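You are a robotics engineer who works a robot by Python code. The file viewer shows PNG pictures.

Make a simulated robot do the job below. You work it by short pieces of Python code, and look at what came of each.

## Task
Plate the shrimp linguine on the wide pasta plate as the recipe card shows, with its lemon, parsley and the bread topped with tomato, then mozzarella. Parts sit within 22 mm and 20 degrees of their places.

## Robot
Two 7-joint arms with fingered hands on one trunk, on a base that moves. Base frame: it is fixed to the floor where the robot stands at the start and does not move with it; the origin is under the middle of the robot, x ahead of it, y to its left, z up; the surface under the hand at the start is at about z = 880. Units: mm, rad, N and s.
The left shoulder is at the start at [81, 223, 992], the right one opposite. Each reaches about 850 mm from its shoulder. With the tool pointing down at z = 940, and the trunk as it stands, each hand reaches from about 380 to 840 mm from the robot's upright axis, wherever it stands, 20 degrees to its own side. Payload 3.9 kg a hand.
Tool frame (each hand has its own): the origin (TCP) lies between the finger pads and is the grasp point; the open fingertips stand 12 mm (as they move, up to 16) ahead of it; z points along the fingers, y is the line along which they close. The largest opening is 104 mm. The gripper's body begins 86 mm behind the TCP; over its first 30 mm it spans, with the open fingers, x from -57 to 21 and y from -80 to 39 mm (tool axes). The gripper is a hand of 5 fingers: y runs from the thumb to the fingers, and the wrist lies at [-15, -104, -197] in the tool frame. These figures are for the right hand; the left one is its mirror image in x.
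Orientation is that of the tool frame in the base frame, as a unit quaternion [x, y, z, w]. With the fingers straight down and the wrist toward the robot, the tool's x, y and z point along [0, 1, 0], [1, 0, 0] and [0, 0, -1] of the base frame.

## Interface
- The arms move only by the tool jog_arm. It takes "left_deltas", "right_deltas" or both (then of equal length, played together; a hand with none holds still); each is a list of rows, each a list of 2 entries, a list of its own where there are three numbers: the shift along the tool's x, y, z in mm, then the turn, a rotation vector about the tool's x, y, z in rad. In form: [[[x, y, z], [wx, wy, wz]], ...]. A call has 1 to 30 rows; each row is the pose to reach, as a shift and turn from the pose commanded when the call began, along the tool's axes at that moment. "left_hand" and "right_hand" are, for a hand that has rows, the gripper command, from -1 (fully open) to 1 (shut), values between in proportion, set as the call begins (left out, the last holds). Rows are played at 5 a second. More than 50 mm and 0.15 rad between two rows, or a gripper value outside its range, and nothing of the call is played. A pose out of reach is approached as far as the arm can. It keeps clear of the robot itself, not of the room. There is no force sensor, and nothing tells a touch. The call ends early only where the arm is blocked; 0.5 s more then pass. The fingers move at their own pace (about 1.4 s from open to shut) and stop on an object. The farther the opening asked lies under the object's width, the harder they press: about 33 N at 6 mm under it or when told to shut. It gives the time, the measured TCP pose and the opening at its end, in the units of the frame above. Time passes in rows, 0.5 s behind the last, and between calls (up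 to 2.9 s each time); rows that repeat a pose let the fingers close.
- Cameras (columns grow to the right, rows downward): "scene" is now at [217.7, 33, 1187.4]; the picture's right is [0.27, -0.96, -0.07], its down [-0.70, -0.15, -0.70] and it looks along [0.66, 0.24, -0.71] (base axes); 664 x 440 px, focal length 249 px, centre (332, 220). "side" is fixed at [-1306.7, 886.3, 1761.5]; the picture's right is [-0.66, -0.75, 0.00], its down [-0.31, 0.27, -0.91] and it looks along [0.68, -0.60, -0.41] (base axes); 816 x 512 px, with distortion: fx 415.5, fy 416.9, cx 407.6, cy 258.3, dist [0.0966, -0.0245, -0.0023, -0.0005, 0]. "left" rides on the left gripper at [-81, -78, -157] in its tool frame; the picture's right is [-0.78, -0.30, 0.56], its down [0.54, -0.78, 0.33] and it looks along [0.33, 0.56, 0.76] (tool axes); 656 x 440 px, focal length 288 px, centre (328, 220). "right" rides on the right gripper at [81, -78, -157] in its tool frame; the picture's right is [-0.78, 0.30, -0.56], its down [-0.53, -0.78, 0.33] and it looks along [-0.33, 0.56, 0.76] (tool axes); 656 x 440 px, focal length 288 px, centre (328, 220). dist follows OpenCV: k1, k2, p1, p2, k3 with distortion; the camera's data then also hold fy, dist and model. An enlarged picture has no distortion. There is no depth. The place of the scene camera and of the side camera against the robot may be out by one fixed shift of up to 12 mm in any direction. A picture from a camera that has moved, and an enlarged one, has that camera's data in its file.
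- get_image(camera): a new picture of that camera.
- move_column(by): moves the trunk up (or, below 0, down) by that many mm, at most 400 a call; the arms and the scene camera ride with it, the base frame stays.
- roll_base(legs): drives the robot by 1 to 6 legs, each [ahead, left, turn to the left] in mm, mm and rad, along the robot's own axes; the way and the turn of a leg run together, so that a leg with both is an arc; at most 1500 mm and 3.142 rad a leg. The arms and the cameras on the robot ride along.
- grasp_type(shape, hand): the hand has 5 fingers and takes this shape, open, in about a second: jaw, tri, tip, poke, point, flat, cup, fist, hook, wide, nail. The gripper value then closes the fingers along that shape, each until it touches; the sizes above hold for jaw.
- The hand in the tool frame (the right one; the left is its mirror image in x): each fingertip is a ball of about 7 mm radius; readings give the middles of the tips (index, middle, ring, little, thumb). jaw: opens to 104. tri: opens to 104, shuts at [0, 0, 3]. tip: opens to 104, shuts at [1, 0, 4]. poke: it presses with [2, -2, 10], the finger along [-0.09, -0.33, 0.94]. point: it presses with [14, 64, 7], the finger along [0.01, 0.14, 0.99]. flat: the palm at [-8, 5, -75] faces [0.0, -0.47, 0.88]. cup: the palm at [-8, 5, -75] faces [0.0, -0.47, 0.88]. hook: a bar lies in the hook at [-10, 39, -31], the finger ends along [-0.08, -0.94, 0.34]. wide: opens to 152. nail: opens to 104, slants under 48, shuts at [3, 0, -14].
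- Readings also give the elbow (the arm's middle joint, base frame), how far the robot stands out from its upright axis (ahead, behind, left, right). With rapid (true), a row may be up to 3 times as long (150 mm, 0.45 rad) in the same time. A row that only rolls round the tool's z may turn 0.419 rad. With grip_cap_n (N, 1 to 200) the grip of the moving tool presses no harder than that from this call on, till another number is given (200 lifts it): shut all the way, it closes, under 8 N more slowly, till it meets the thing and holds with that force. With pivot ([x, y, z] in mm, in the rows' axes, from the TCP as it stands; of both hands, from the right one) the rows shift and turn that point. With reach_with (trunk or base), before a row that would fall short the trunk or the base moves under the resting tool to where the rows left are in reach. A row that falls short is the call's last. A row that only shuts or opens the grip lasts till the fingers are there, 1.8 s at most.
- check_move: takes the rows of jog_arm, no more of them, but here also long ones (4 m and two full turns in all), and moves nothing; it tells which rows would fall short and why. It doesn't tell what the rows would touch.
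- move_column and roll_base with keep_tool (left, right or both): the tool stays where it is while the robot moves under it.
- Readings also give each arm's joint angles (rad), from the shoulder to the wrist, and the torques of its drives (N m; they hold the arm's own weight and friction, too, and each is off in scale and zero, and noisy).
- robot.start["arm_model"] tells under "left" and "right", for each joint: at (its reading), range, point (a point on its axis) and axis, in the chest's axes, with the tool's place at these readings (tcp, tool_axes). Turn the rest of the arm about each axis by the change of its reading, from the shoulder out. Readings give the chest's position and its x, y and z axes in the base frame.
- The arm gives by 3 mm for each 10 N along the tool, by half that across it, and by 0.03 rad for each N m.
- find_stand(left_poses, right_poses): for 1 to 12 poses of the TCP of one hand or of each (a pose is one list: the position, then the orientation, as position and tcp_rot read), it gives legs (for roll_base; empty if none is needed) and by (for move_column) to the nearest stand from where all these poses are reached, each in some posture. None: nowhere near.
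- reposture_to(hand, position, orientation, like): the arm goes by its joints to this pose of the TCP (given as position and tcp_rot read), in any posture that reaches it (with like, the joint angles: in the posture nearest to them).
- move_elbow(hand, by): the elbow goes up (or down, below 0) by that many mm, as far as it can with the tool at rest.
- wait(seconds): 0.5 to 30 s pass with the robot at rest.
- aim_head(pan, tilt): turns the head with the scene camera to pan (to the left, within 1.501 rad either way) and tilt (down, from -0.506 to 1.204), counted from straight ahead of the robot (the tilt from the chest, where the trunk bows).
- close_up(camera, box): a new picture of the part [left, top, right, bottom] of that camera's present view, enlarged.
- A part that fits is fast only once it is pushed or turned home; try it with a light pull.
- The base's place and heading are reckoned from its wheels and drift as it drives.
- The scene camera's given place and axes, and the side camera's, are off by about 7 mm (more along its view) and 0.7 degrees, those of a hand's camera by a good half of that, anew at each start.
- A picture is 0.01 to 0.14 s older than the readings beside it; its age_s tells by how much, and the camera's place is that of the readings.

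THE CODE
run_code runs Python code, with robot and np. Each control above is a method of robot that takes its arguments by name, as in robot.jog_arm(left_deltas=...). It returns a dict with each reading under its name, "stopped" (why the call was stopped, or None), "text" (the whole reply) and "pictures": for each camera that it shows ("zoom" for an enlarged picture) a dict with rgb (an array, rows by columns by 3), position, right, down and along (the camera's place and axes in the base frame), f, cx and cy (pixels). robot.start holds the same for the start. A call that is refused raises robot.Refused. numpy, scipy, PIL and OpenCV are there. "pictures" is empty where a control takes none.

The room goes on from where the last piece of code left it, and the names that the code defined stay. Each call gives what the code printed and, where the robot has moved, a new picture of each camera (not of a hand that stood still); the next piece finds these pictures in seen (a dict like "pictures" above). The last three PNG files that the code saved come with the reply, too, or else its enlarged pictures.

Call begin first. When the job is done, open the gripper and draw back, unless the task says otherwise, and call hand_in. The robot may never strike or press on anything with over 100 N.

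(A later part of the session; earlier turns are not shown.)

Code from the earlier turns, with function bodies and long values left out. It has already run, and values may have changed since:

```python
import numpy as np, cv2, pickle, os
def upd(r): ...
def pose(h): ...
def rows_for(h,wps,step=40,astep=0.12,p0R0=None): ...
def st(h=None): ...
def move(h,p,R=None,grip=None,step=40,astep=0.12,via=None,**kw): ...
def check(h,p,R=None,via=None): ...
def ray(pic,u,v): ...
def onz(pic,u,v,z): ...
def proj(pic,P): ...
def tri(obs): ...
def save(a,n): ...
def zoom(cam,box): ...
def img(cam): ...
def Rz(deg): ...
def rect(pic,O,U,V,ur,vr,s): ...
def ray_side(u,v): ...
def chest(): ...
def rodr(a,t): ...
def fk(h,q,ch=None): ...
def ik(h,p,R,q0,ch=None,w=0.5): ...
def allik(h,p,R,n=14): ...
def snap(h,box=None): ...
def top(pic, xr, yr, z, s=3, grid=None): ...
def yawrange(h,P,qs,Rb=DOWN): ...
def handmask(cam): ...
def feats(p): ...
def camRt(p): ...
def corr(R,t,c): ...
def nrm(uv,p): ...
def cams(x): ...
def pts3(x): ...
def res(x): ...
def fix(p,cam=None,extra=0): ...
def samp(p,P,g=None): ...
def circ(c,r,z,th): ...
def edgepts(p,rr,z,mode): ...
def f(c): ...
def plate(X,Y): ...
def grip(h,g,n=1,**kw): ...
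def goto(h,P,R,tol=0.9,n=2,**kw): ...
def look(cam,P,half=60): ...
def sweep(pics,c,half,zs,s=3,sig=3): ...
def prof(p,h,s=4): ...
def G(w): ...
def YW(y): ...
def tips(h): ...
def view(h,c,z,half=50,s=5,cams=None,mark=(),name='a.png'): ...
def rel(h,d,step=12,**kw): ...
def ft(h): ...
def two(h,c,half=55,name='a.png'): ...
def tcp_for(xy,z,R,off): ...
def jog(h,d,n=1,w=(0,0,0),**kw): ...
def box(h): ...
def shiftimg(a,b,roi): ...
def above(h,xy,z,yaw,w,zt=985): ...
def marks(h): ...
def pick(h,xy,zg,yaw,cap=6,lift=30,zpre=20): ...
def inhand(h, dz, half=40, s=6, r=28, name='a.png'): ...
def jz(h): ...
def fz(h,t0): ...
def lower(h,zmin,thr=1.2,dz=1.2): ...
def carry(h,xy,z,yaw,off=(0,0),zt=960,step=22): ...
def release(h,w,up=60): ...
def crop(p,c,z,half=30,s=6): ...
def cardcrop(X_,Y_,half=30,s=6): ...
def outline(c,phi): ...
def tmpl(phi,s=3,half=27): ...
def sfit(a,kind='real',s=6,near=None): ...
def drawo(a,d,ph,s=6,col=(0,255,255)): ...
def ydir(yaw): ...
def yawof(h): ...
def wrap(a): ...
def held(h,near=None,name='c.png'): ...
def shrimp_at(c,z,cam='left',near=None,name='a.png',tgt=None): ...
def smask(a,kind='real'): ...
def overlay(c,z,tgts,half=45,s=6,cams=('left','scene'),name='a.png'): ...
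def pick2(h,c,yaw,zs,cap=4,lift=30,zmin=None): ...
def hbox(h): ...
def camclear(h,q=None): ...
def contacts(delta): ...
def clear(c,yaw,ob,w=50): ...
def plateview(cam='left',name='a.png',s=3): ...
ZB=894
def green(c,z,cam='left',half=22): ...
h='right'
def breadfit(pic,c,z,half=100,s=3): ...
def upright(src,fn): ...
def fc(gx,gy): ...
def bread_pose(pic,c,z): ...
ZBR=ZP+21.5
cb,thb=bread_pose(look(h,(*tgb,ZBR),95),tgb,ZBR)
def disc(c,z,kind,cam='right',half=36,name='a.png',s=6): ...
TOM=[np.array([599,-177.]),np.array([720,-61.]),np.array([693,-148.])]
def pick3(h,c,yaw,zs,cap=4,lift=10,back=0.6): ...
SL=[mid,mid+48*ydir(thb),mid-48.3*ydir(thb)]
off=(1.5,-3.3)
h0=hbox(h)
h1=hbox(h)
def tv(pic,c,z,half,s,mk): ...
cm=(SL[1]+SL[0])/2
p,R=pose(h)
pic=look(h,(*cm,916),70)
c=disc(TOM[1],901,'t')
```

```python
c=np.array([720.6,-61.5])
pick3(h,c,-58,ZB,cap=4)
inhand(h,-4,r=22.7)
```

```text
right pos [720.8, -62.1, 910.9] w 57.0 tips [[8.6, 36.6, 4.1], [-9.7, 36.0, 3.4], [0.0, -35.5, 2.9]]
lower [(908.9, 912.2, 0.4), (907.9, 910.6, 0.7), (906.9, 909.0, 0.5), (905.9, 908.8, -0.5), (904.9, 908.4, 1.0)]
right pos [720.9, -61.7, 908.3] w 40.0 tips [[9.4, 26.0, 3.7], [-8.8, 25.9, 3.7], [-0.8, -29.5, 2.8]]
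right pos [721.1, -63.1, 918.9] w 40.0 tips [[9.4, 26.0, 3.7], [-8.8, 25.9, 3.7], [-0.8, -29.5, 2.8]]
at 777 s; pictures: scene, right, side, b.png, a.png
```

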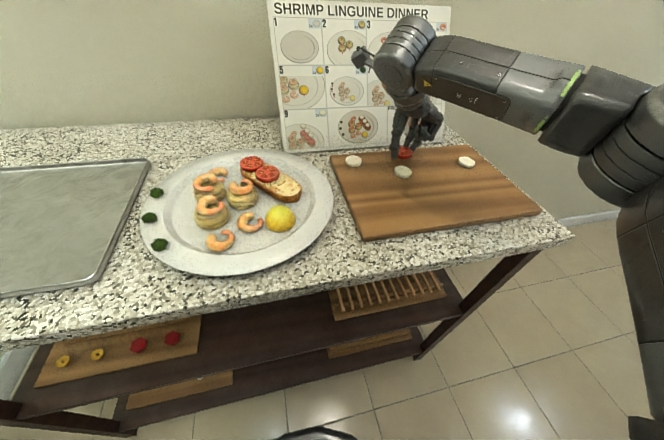

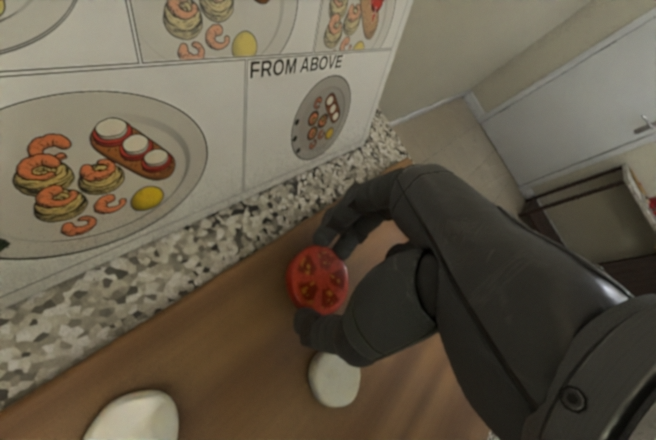

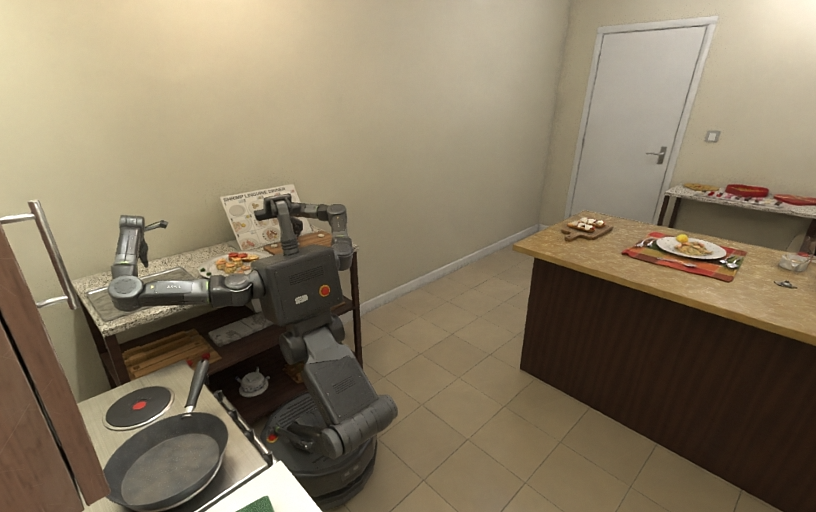

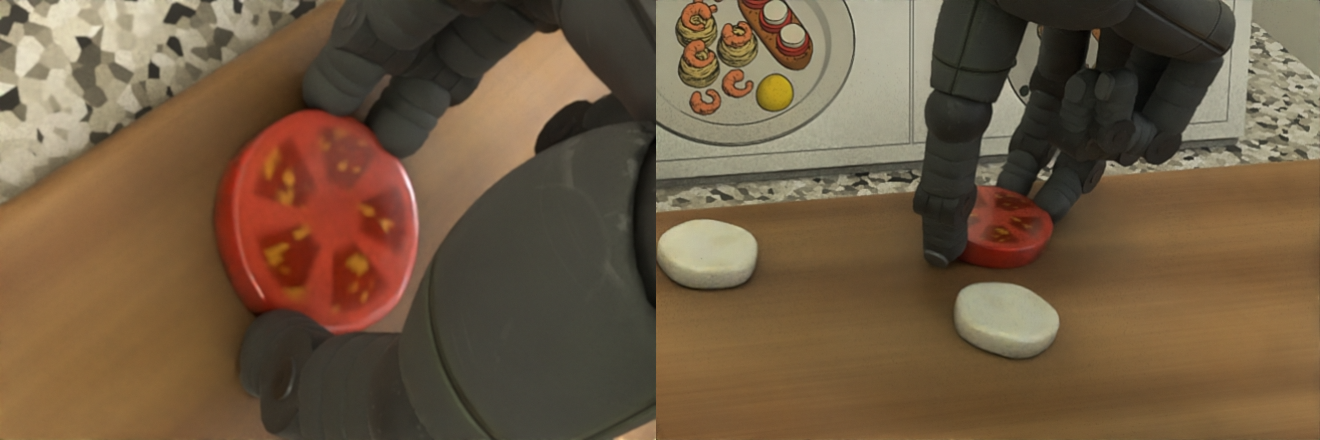

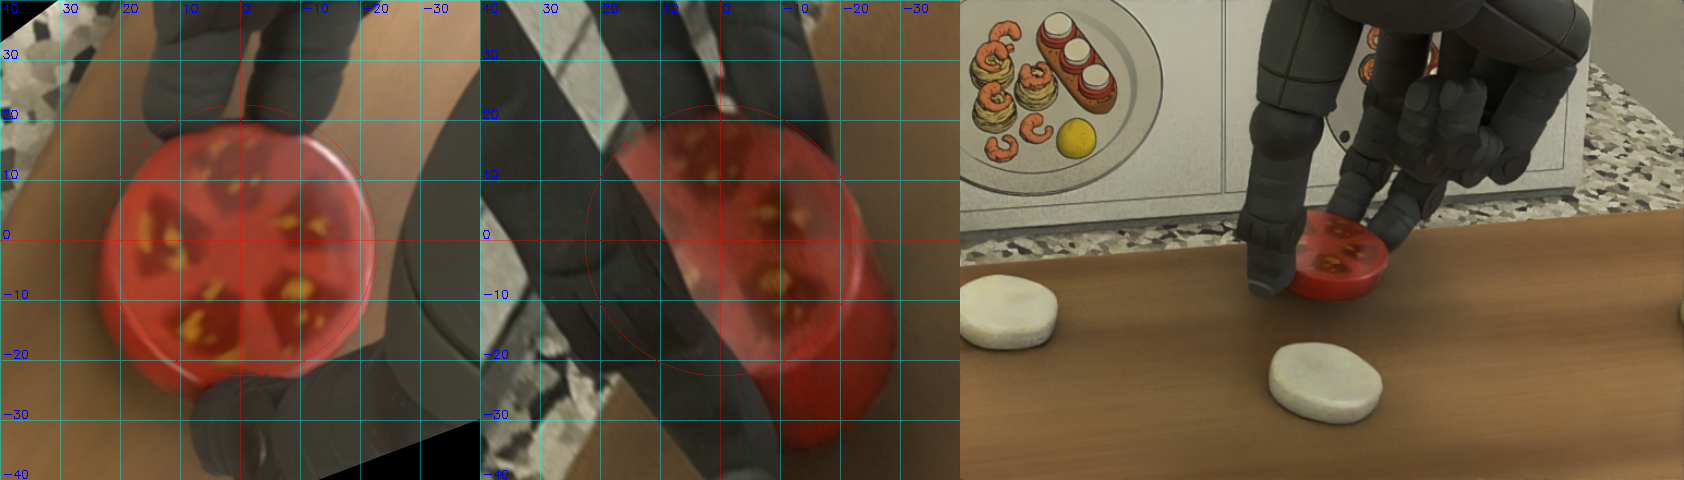

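```python
off=(-0.3,-2);yaw=-42
h0=hbox(h)
carry(h,SL[2],940,yaw,off,zt=950,step=16)
h1=hbox(h);save(np.hstack([h0,h1]),'c.png')
goto(h,tcp_for(SL[2],933,YW(yaw),off),YW(yaw),step=7,tol=1.0);ft(h)
p,R=pose(h);cm=(SL[2]+SL[0])/2
pic=look(h,(*cm,920),60)
save(np.hstack([tv(pic,cm,p[2]-4.5,55,5,[(*SL[2],22.7)]),tv(pic,cm,ZBR+9.5,55,5,[(*SL[0],22.7)])]),'a.png')
```

```text
right pos [631.5, 204.4, 939.3] w 38.6 tips [[8.4, 25.9, 4.7], [-8.8, 25.9, 3.7], [-0.8, -29.5, 2.8]]
right pos [631.5, 203.9, 933.5] w 38.6 tips [[8.4, 25.9, 4.7], [-8.8, 25.9, 3.7], [-0.8, -29.5, 2.8]]
at 783 s; pictures: scene, right, side, c.png, a.png
```

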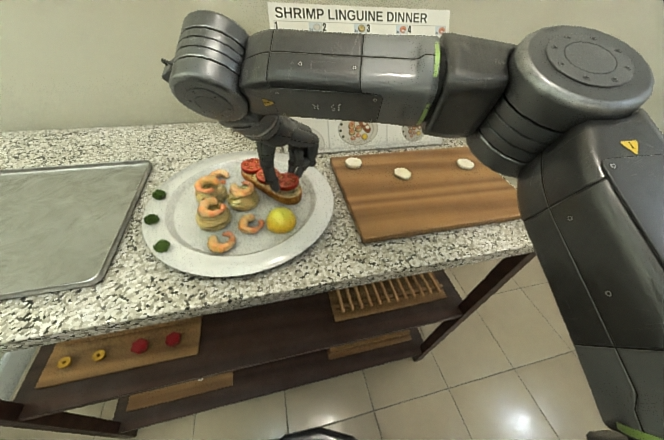

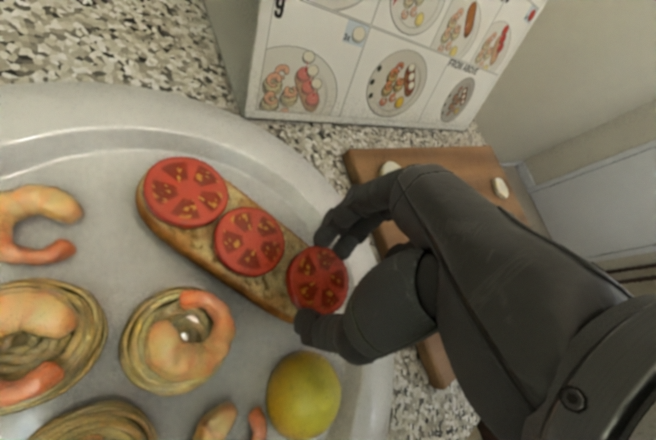

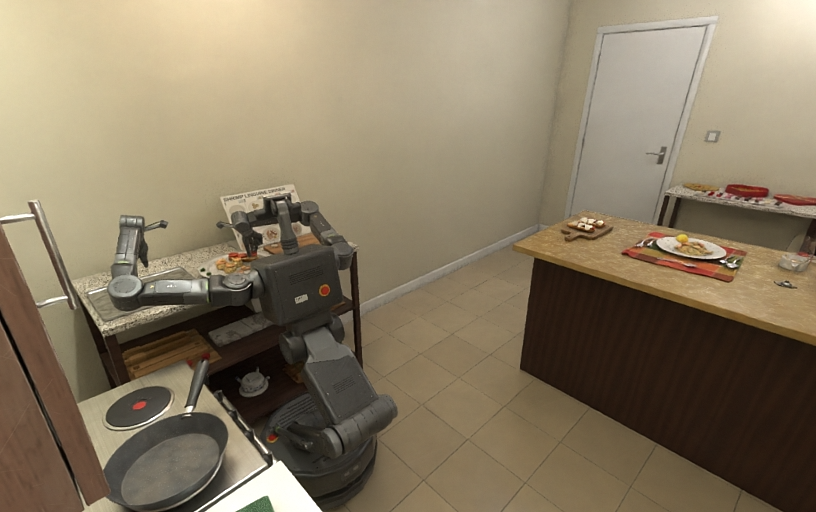

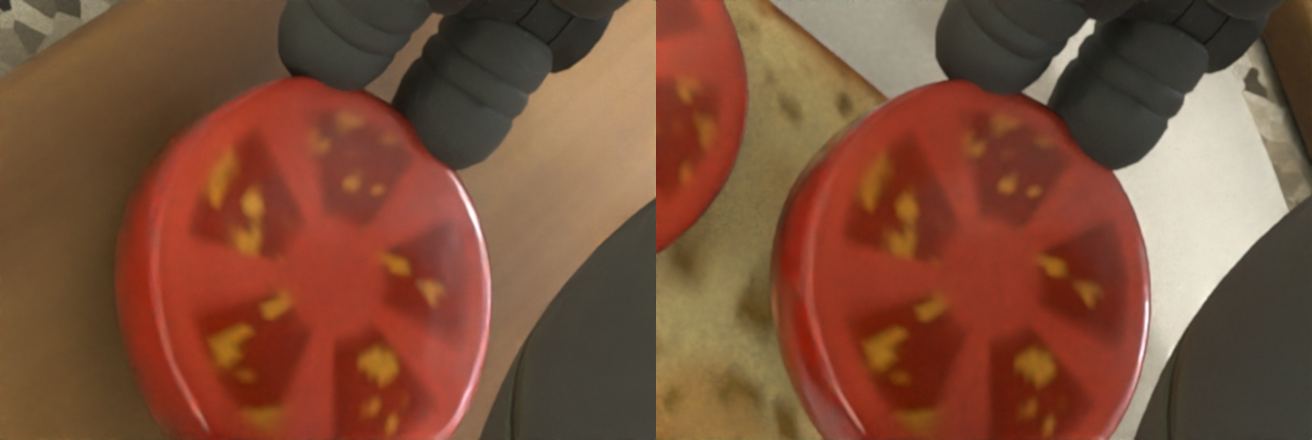

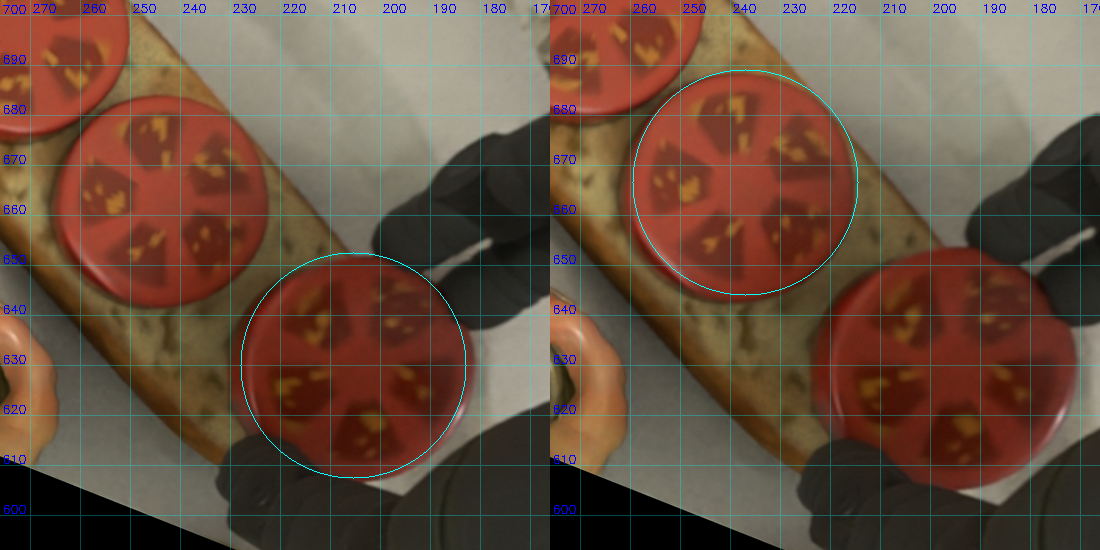

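```python
h='right'
print(pose(h))
r=lower(h,917,thr=1.3,dz=1.3)
print(pose(h))
```

```text
(array([631.5, 203.9, 933.5]), Rotation.from_matrix(array([[ 0.67,  0.74,  0.  ],
                            [ 0.74, -0.67,  0.  ],
                            [ 0.01,  0.  , -1.  ]])))
lower [(930.9, 931.6, 0.5), (929.6, 930.5, -0.4), (928.3, 928.2, 0.2), (927.0, 926.5, -0.4), (925.7, 925.5, -0.3), (924.4, 924.1, -0.2), (923.1, 922.6, 0.1), (921.8, 921.5, -0.0), (920.5, 921.3, 1.8)]
(array([633.4, 201.6, 921.3]), Rotation.from_matrix(array([[ 0.67,  0.74,  0.  ],
                            [ 0.74, -0.67,  0.  ],
                            [ 0.  , -0.  , -1.  ]])))
at 789 s; pictures: scene, right, side
```

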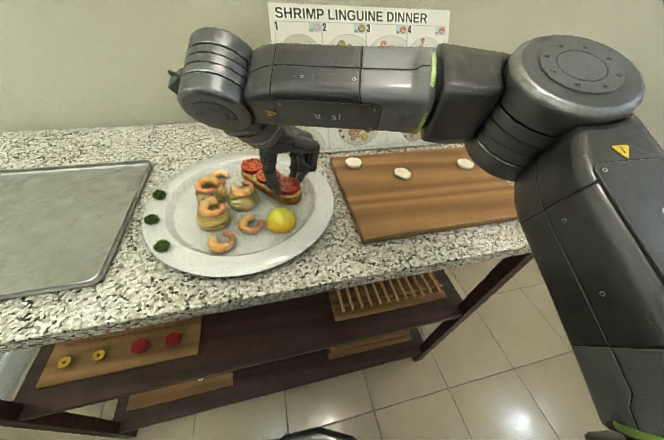

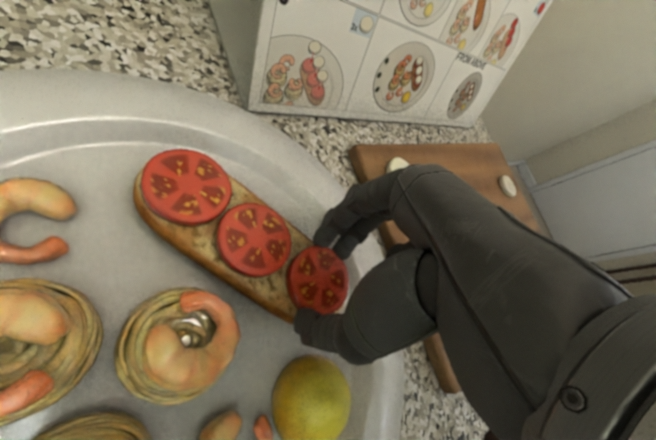

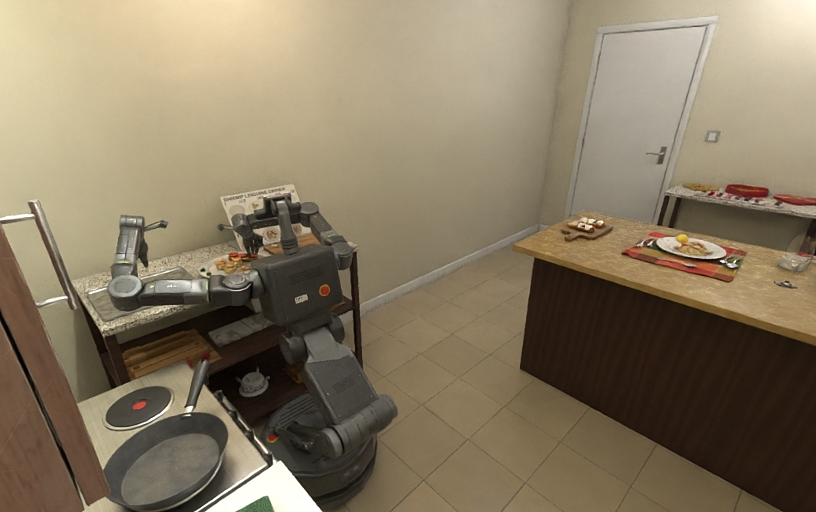

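```python
jog(h,[0,0,-0.7])
release(h,54,60)
print(pose(h)[0], SL)
import inspect
```

```text
right pos [633.2, 202.9, 920.7] w 54.2 tips [[9.0, 33.2, 4.8], [-9.5, 33.7, 3.2], [-0.5, -34.4, 2.7]]
[631.7 201.  982.8] [array([666.5, 237. ]), array([702.78, 268.43]), array([630.  , 205.37])]
at 793 s; pictures: scene, right, side
```

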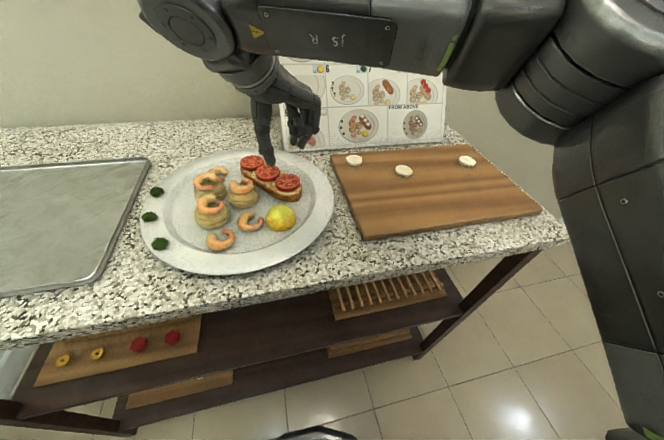

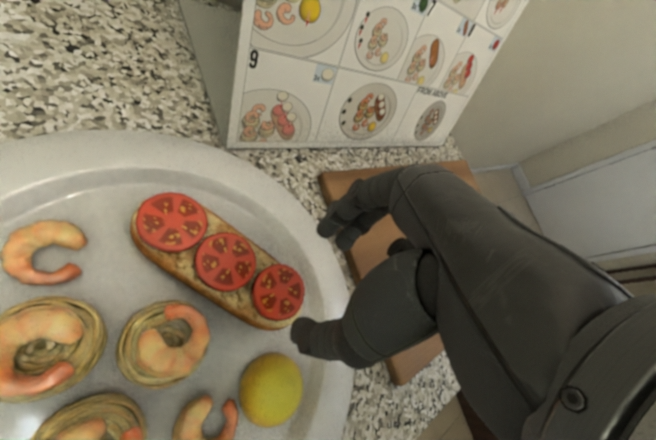

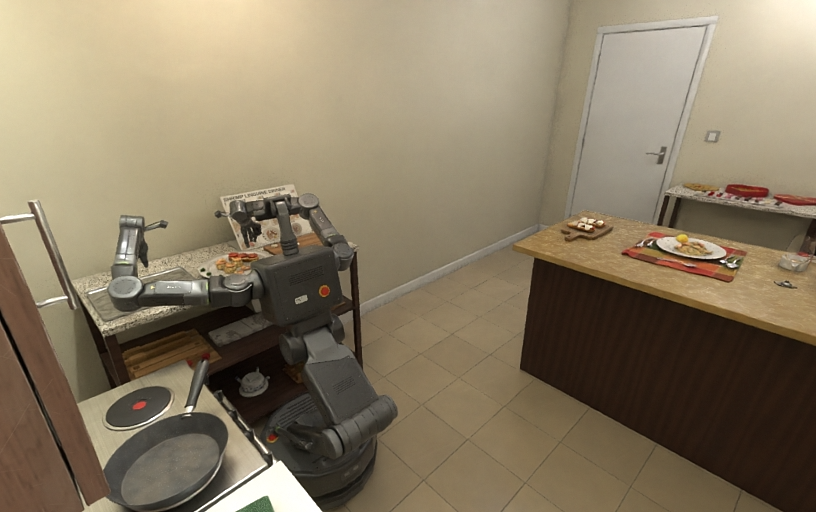

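```python
pz=look('right',(666,236,916),85)
xr=(586,746);yr=(156,316)
a=top(pz,xr,yr,916.5,5,10)
for m in SL: cv2.circle(a,(int((yr[1]-m[1])*5),int((xr[1]-m[0])*5)),int(22.5*5),(255,255,0),1)
save(a,'a.png')
z=robot.close_up(camera='right',box=[225,40,465,160])
save(z['pictures']['zoom']['rgb'],'b.png')
```

```text
at 793 s; pictures: a.png, b.png
```

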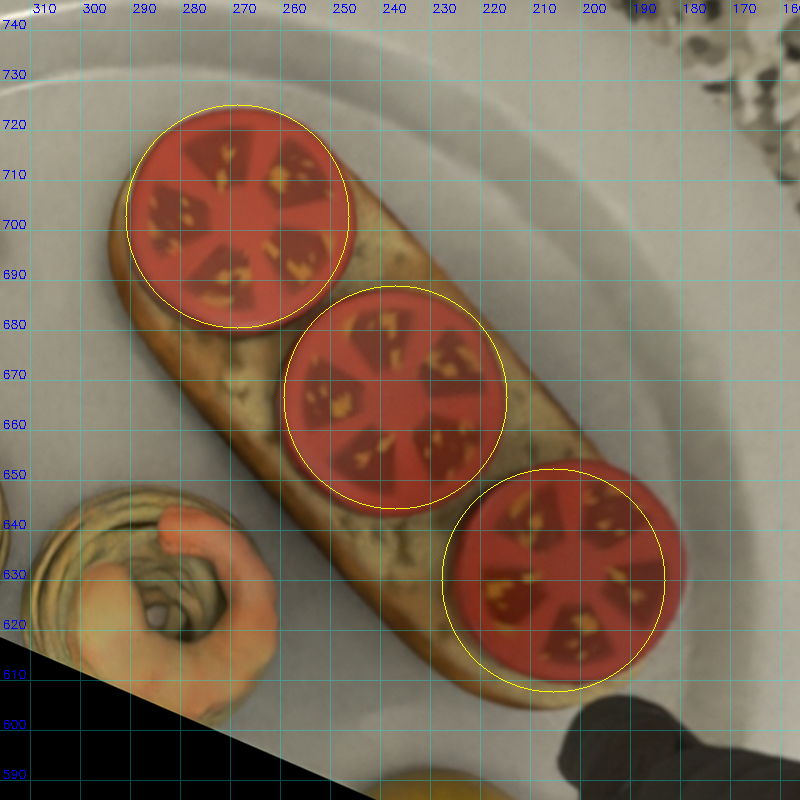

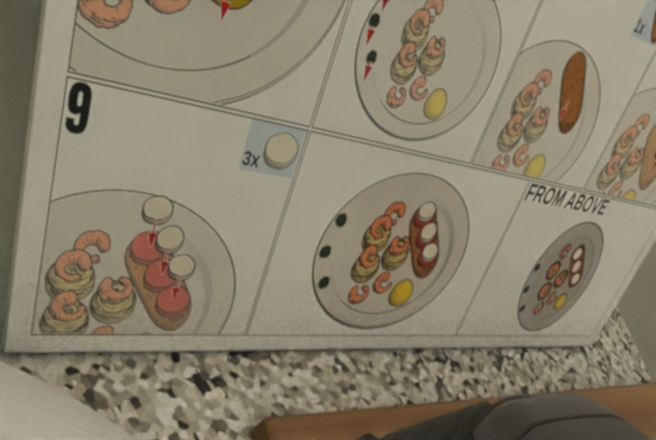

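```python
SL[2]=np.array([631.3,202.5])
xy=np.array([660.,-42]);yaw=-10
above(h,xy,965,yaw,47,zt=985)
c=disc(xy,901,'m',name='b.png')
view(h,c,901,half=45,mark=[(*c,17.5)]);
```

```text
right pos [658.7, -42.5, 963.6] w 47.1 tips [[9.7, 31.5, 4.6], [-9.4, 30.3, 4.3], [0.4, -30.6, 2.6]]
disc [662.14 -43.6 ] dia 36.1
at 797 s; pictures: scene, right, side, b.png, a.png
```

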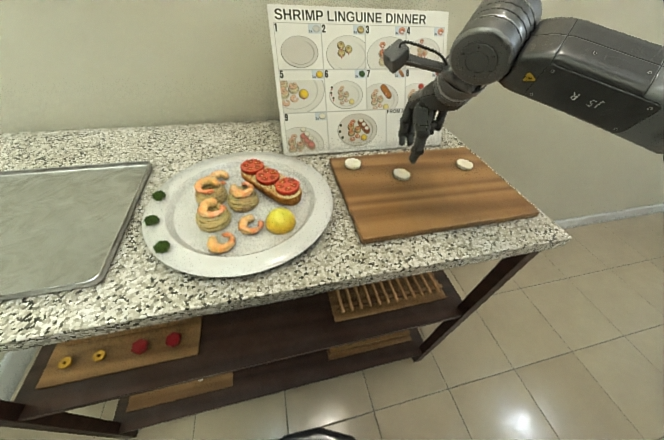

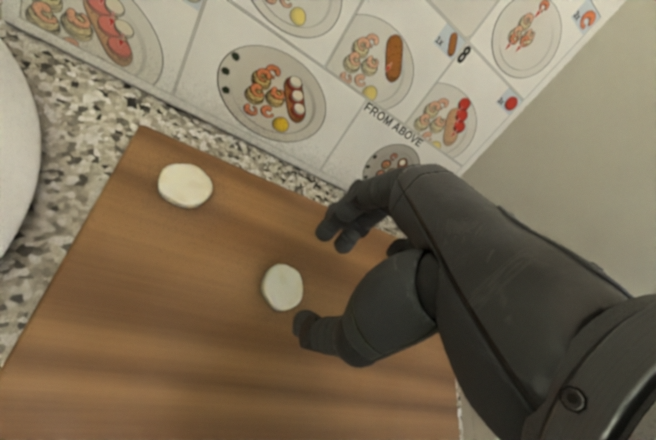

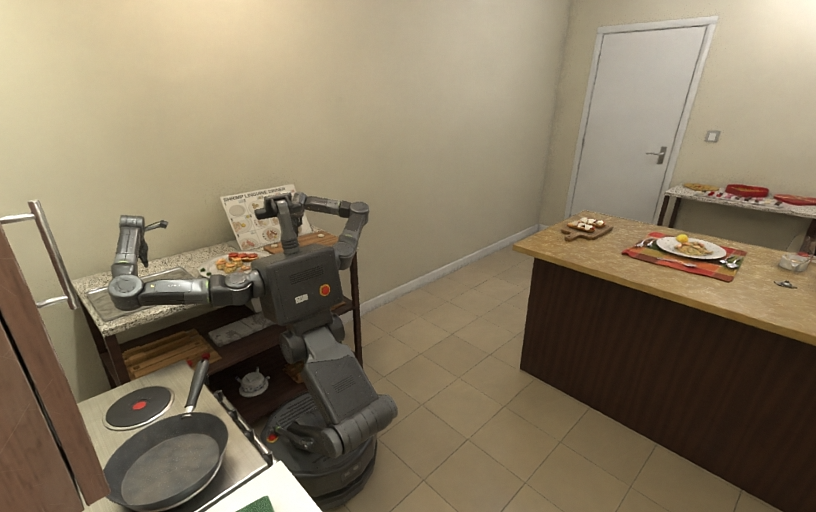

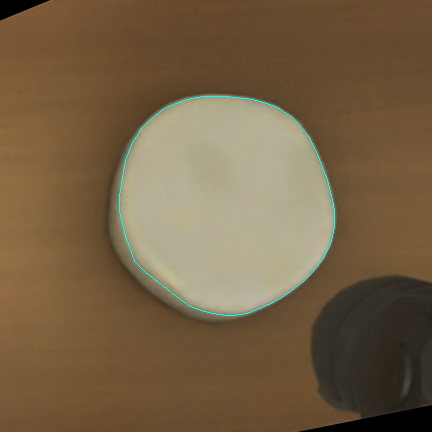

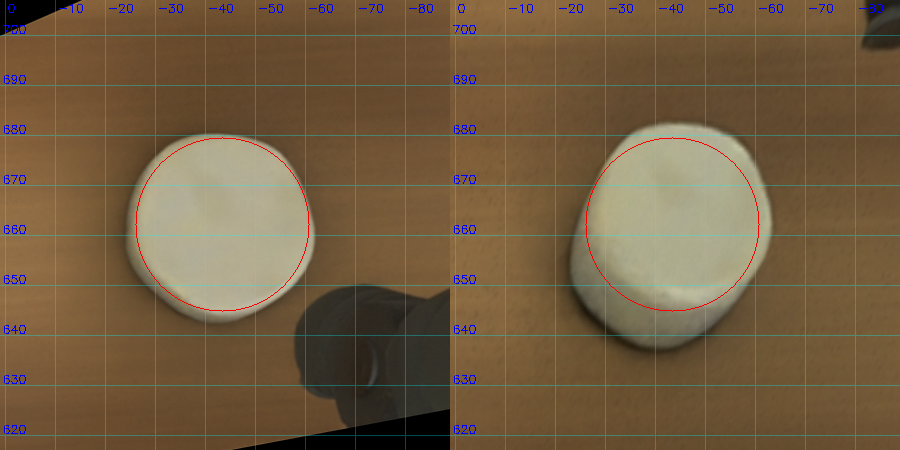

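```python
c=np.array([661.7,-43.2])
pick3(h,c,yaw,ZB,cap=4)
inhand(h,-4,r=17.5)
```

```text
right pos [661.3, -43.5, 910.2] w 47.1 tips [[9.7, 31.5, 4.6], [-9.4, 30.3, 4.3], [0.4, -30.6, 2.6]]
lower [(908.2, 908.7, -0.2), (907.2, 907.2, 2.1)]
right pos [660.9, -42.3, 908.1] w 30.6 tips [[9.1, 20.6, 4.1], [-8.4, 21.2, 4.3], [0.3, -25.0, 2.9]]
right pos [660.2, -43.2, 917.9] w 30.5 tips [[9.1, 20.6, 4.1], [-8.4, 21.2, 4.3], [0.3, -25.0, 2.9]]
at 806 s; pictures: scene, right, side, b.png, a.png
```

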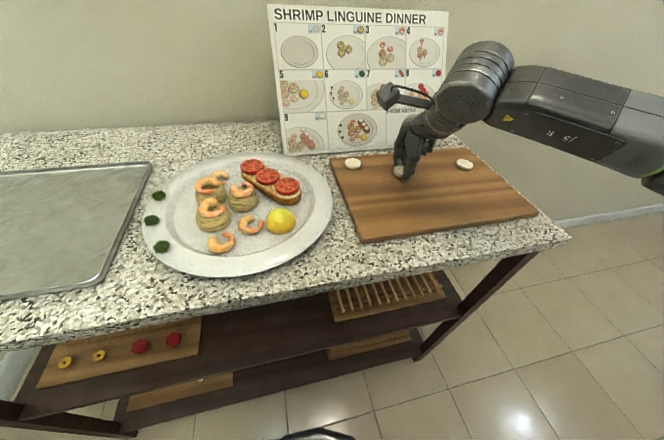

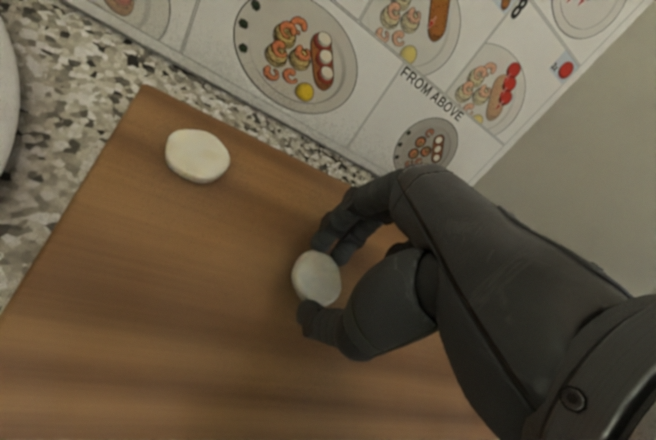

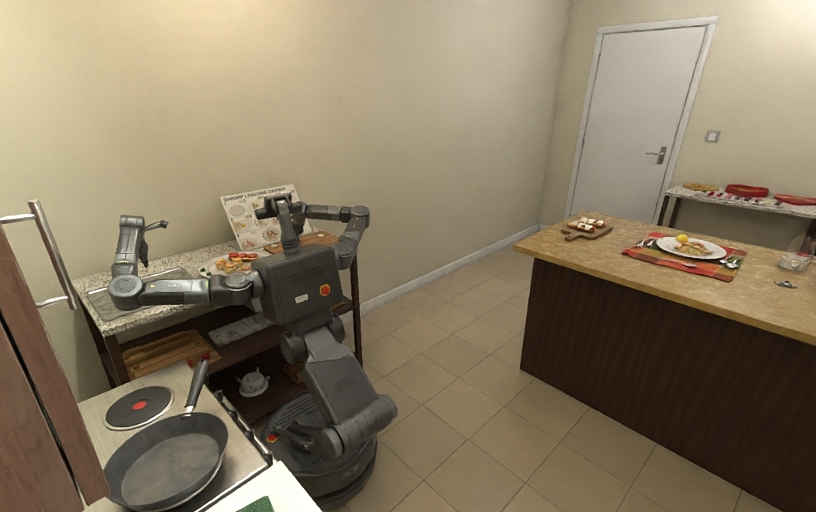

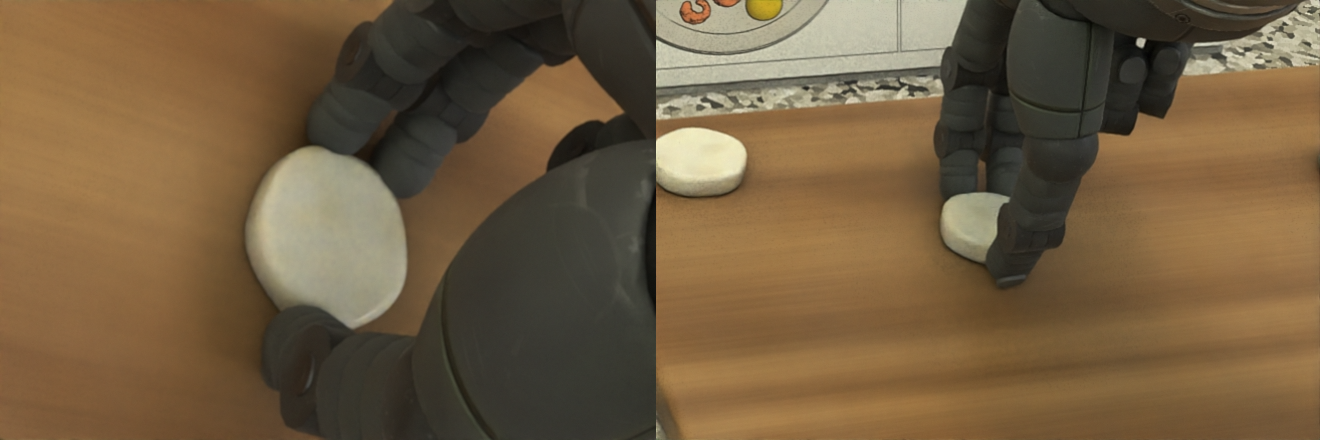

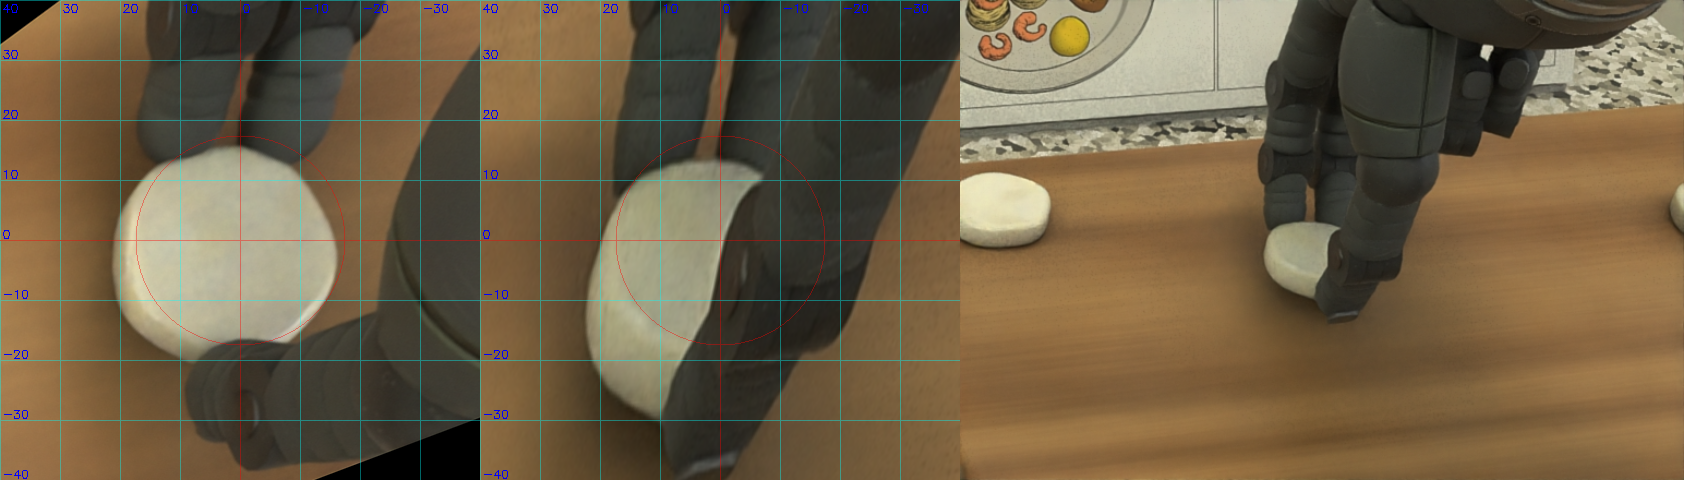

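```python
off=(1,-1.5);yaw=-5
carry(h,SL[0],945,yaw,off,zt=955,step=18)
goto(h,tcp_for(SL[0],936,YW(yaw),off),YW(yaw),step=7);ft(h)
two(h,np.r_[SL[0],920],55,name='a.png')
```

```text
right pos [668.7, 236.4, 946.0] w 29.9 tips [[9.1, 20.6, 4.1], [-9.2, 19.4, 4.2], [0.3, -25.0, 2.9]]
right pos [668.5, 234.1, 936.7] w 29.9 tips [[9.1, 20.6, 4.1], [-9.2, 19.4, 4.2], [0.3, -25.0, 2.9]]
at 814 s; pictures: scene, right, side, a.png
```

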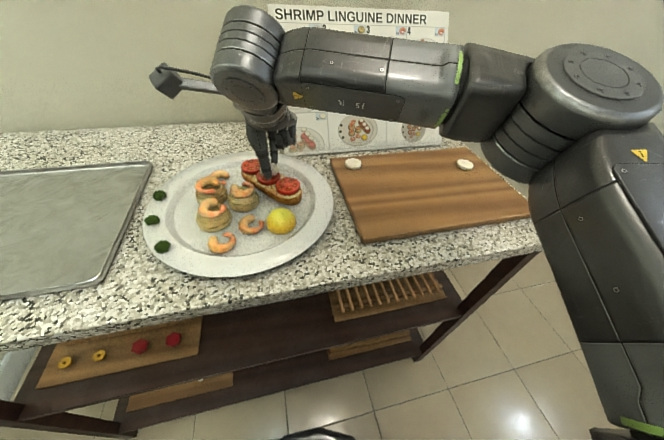

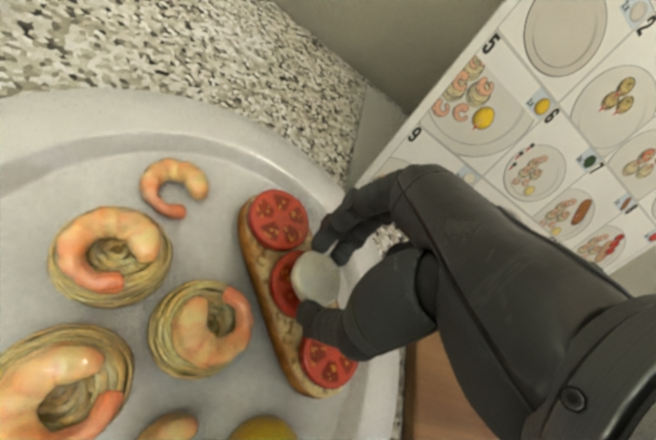

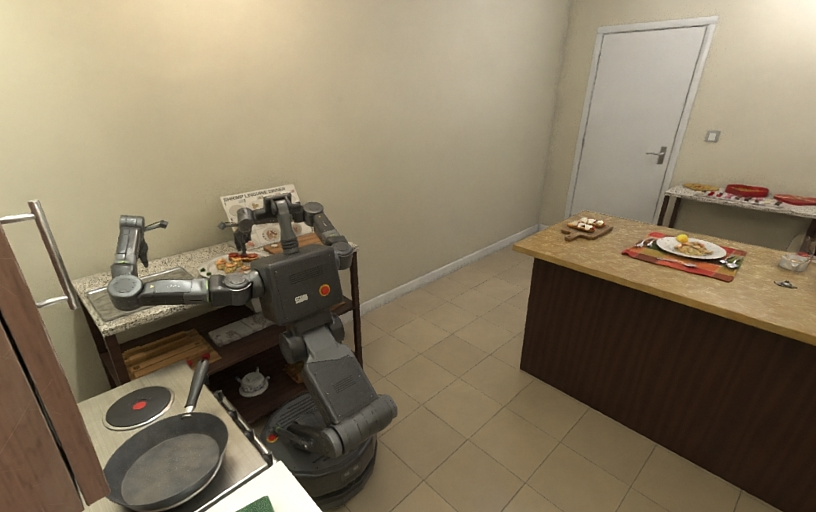

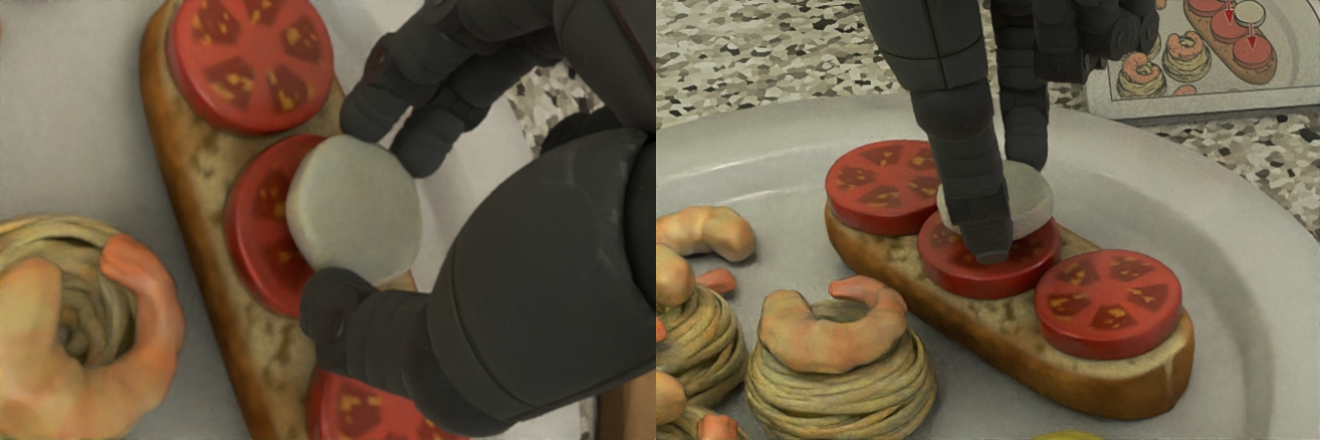

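```python
P=tcp_for(SL[0],935,YW(yaw),off);print(P)
goto(h,P+[-0.5,1,0],YW(yaw),step=7,tol=1.0);ft(h)
lower(h,926,thr=1.2,dz=1.0);ft(h)
two(h,np.r_[SL[0],920],55,name='a.png')
```

```text
[667.91 235.87 935.  ]
right pos [665.6, 237.2, 934.3] w 29.9 tips [[9.1, 20.6, 4.1], [-9.2, 19.4, 4.2], [0.3, -25.0, 2.9]]
lower [(932.3, 932.2, -0.9), (931.3, 932.3, -0.5), (930.3, 930.2, -0.4), (929.3, 929.9, -0.3), (928.3, 930.1, 1.5)]
right pos [667.2, 238.4, 930.1] w 29.9 tips [[9.1, 20.6, 4.1], [-9.2, 19.4, 4.2], [0.3, -25.0, 2.9]]
at 819 s; pictures: scene, right, side, a.png
```

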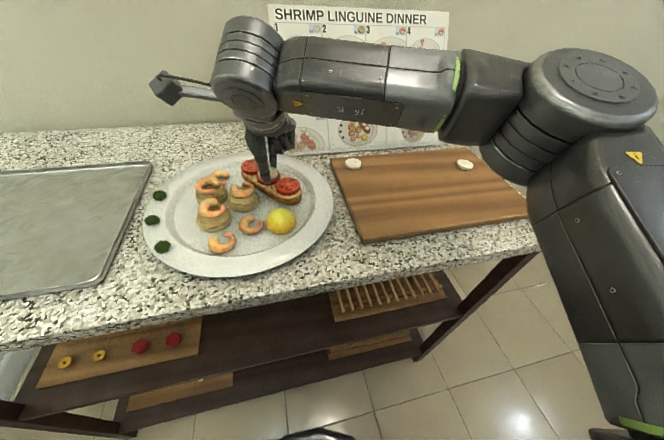

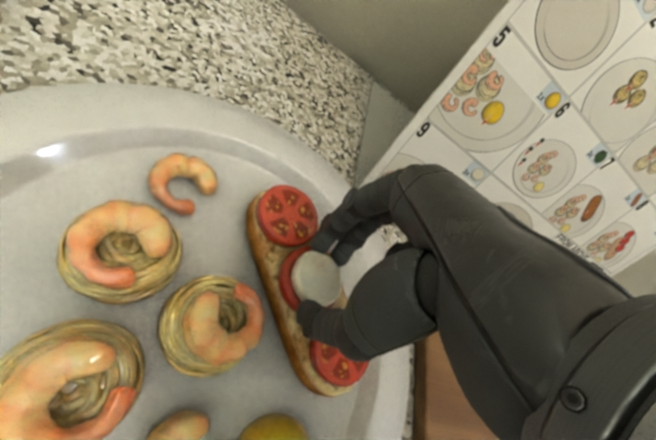

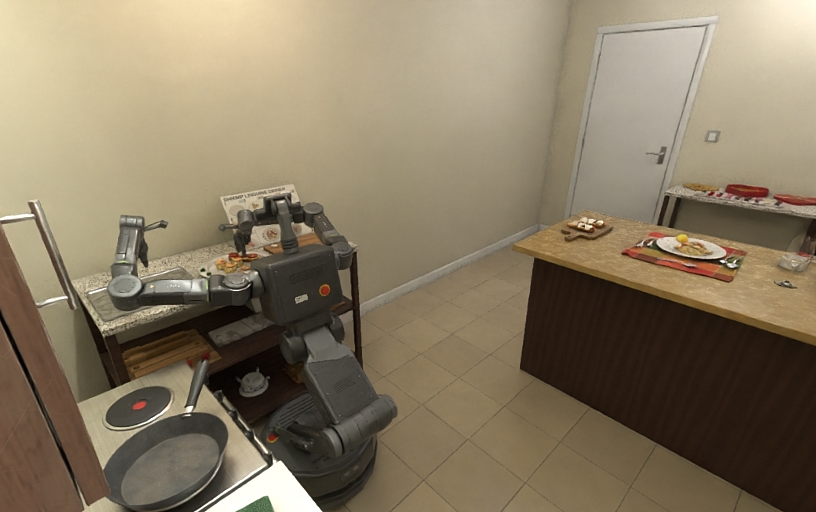

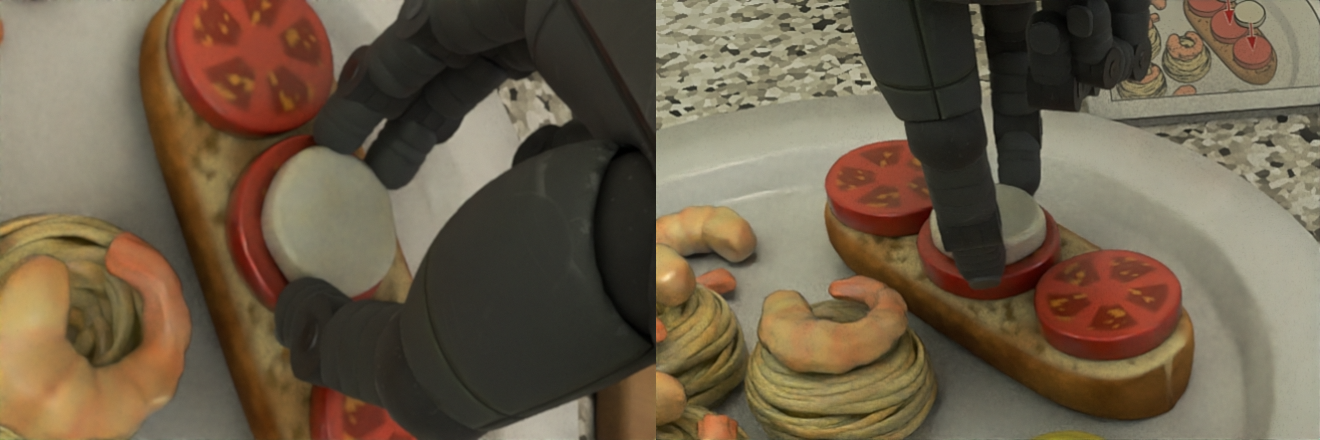

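```python
jog(h,[0,0,-1.8])
release(h,44,60)
two(h,np.r_[SL[0],920],70,name='c.png')
xy=np.array([711.,53]);yaw=-30
above(h,xy,965,yaw,47,zt=985)
c=disc(xy,901,'m',name='b.png')
view(h,c,901,half=45,mark=[(*c,17.5)]);
```

```text
right pos [666.0, 237.3, 930.3] w 44.0 tips [[9.5, 29.3, 3.8], [-8.4, 29.1, 3.7], [-0.2, -30.1, 3.0]]
right pos [710.7, 53.4, 964.9] w 46.3 tips [[8.8, 29.3, 4.1], [-8.8, 29.9, 4.1], [0.1, -32.1, 3.4]]
disc [713.17  52.64] dia 35.8
at 825 s; pictures: scene, right, side, c.png, b.png, a.png
```

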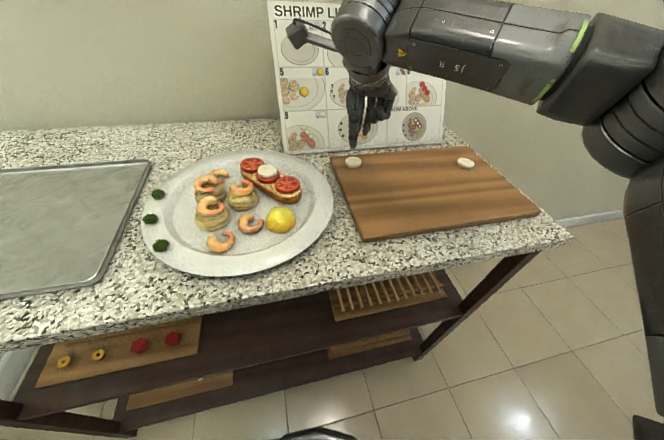

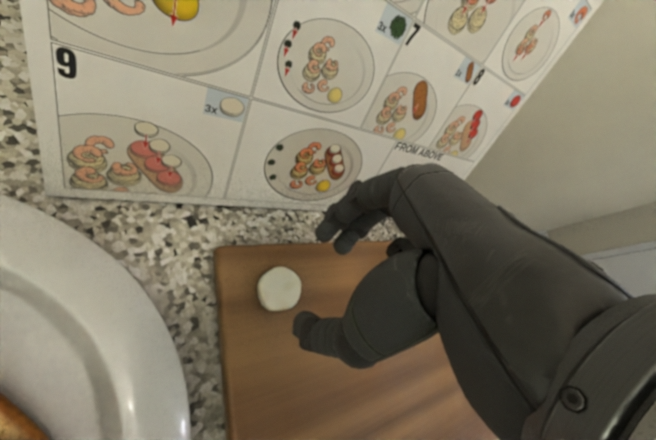

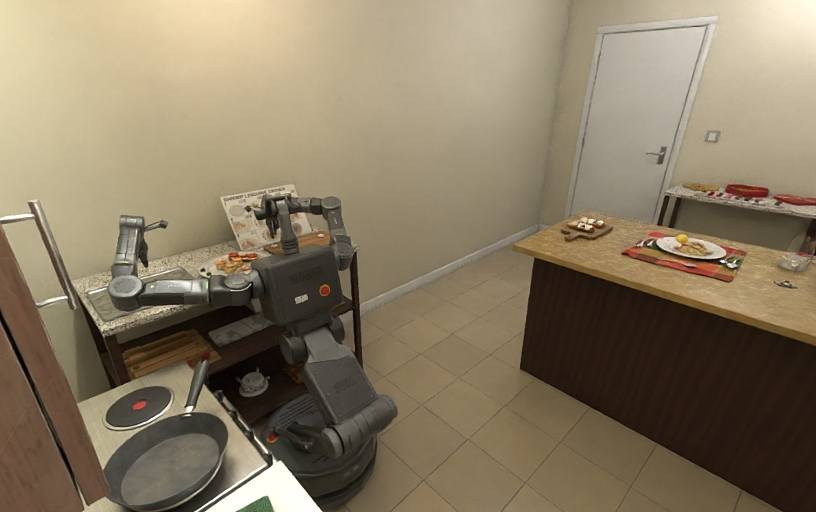

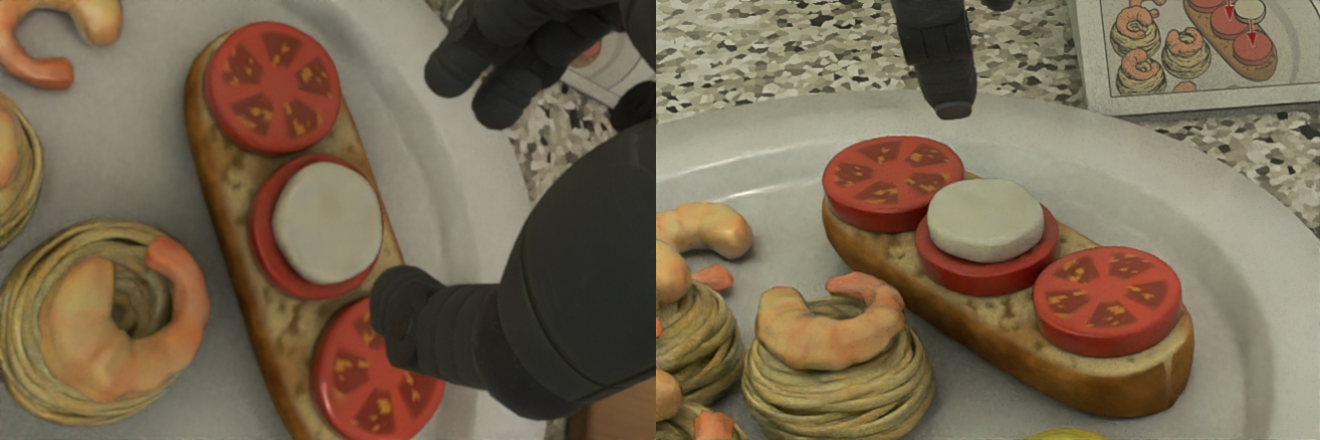

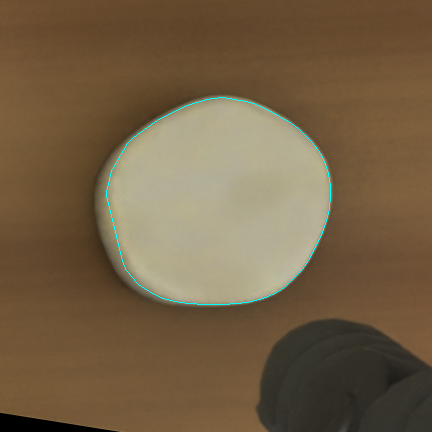

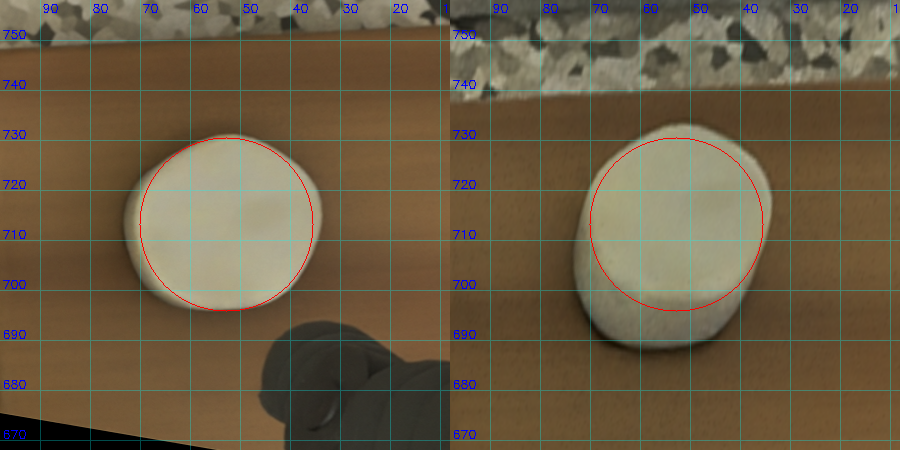

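```python
c=np.array([712.8,53.2])
pick3(h,c,yaw,ZB,cap=4)
inhand(h,-4,r=17.5)
```

```text
right pos [712.5, 52.6, 910.4] w 46.3 tips [[8.8, 29.3, 4.1], [-8.8, 29.9, 4.1], [0.1, -32.1, 3.4]]
lower [(908.4, 907.9, 0.3), (907.4, 908.5, 2.4)]
right pos [712.7, 53.2, 908.5] w 31.2 tips [[8.5, 21.7, 3.9], [-9.0, 20.8, 2.5], [0.0, -24.1, 3.0]]
right pos [711.2, 52.8, 918.1] w 31.3 tips [[8.5, 21.7, 3.9], [-9.0, 20.8, 2.5], [0.0, -24.1, 3.0]]
at 835 s; pictures: scene, right, side, b.png, a.png
```

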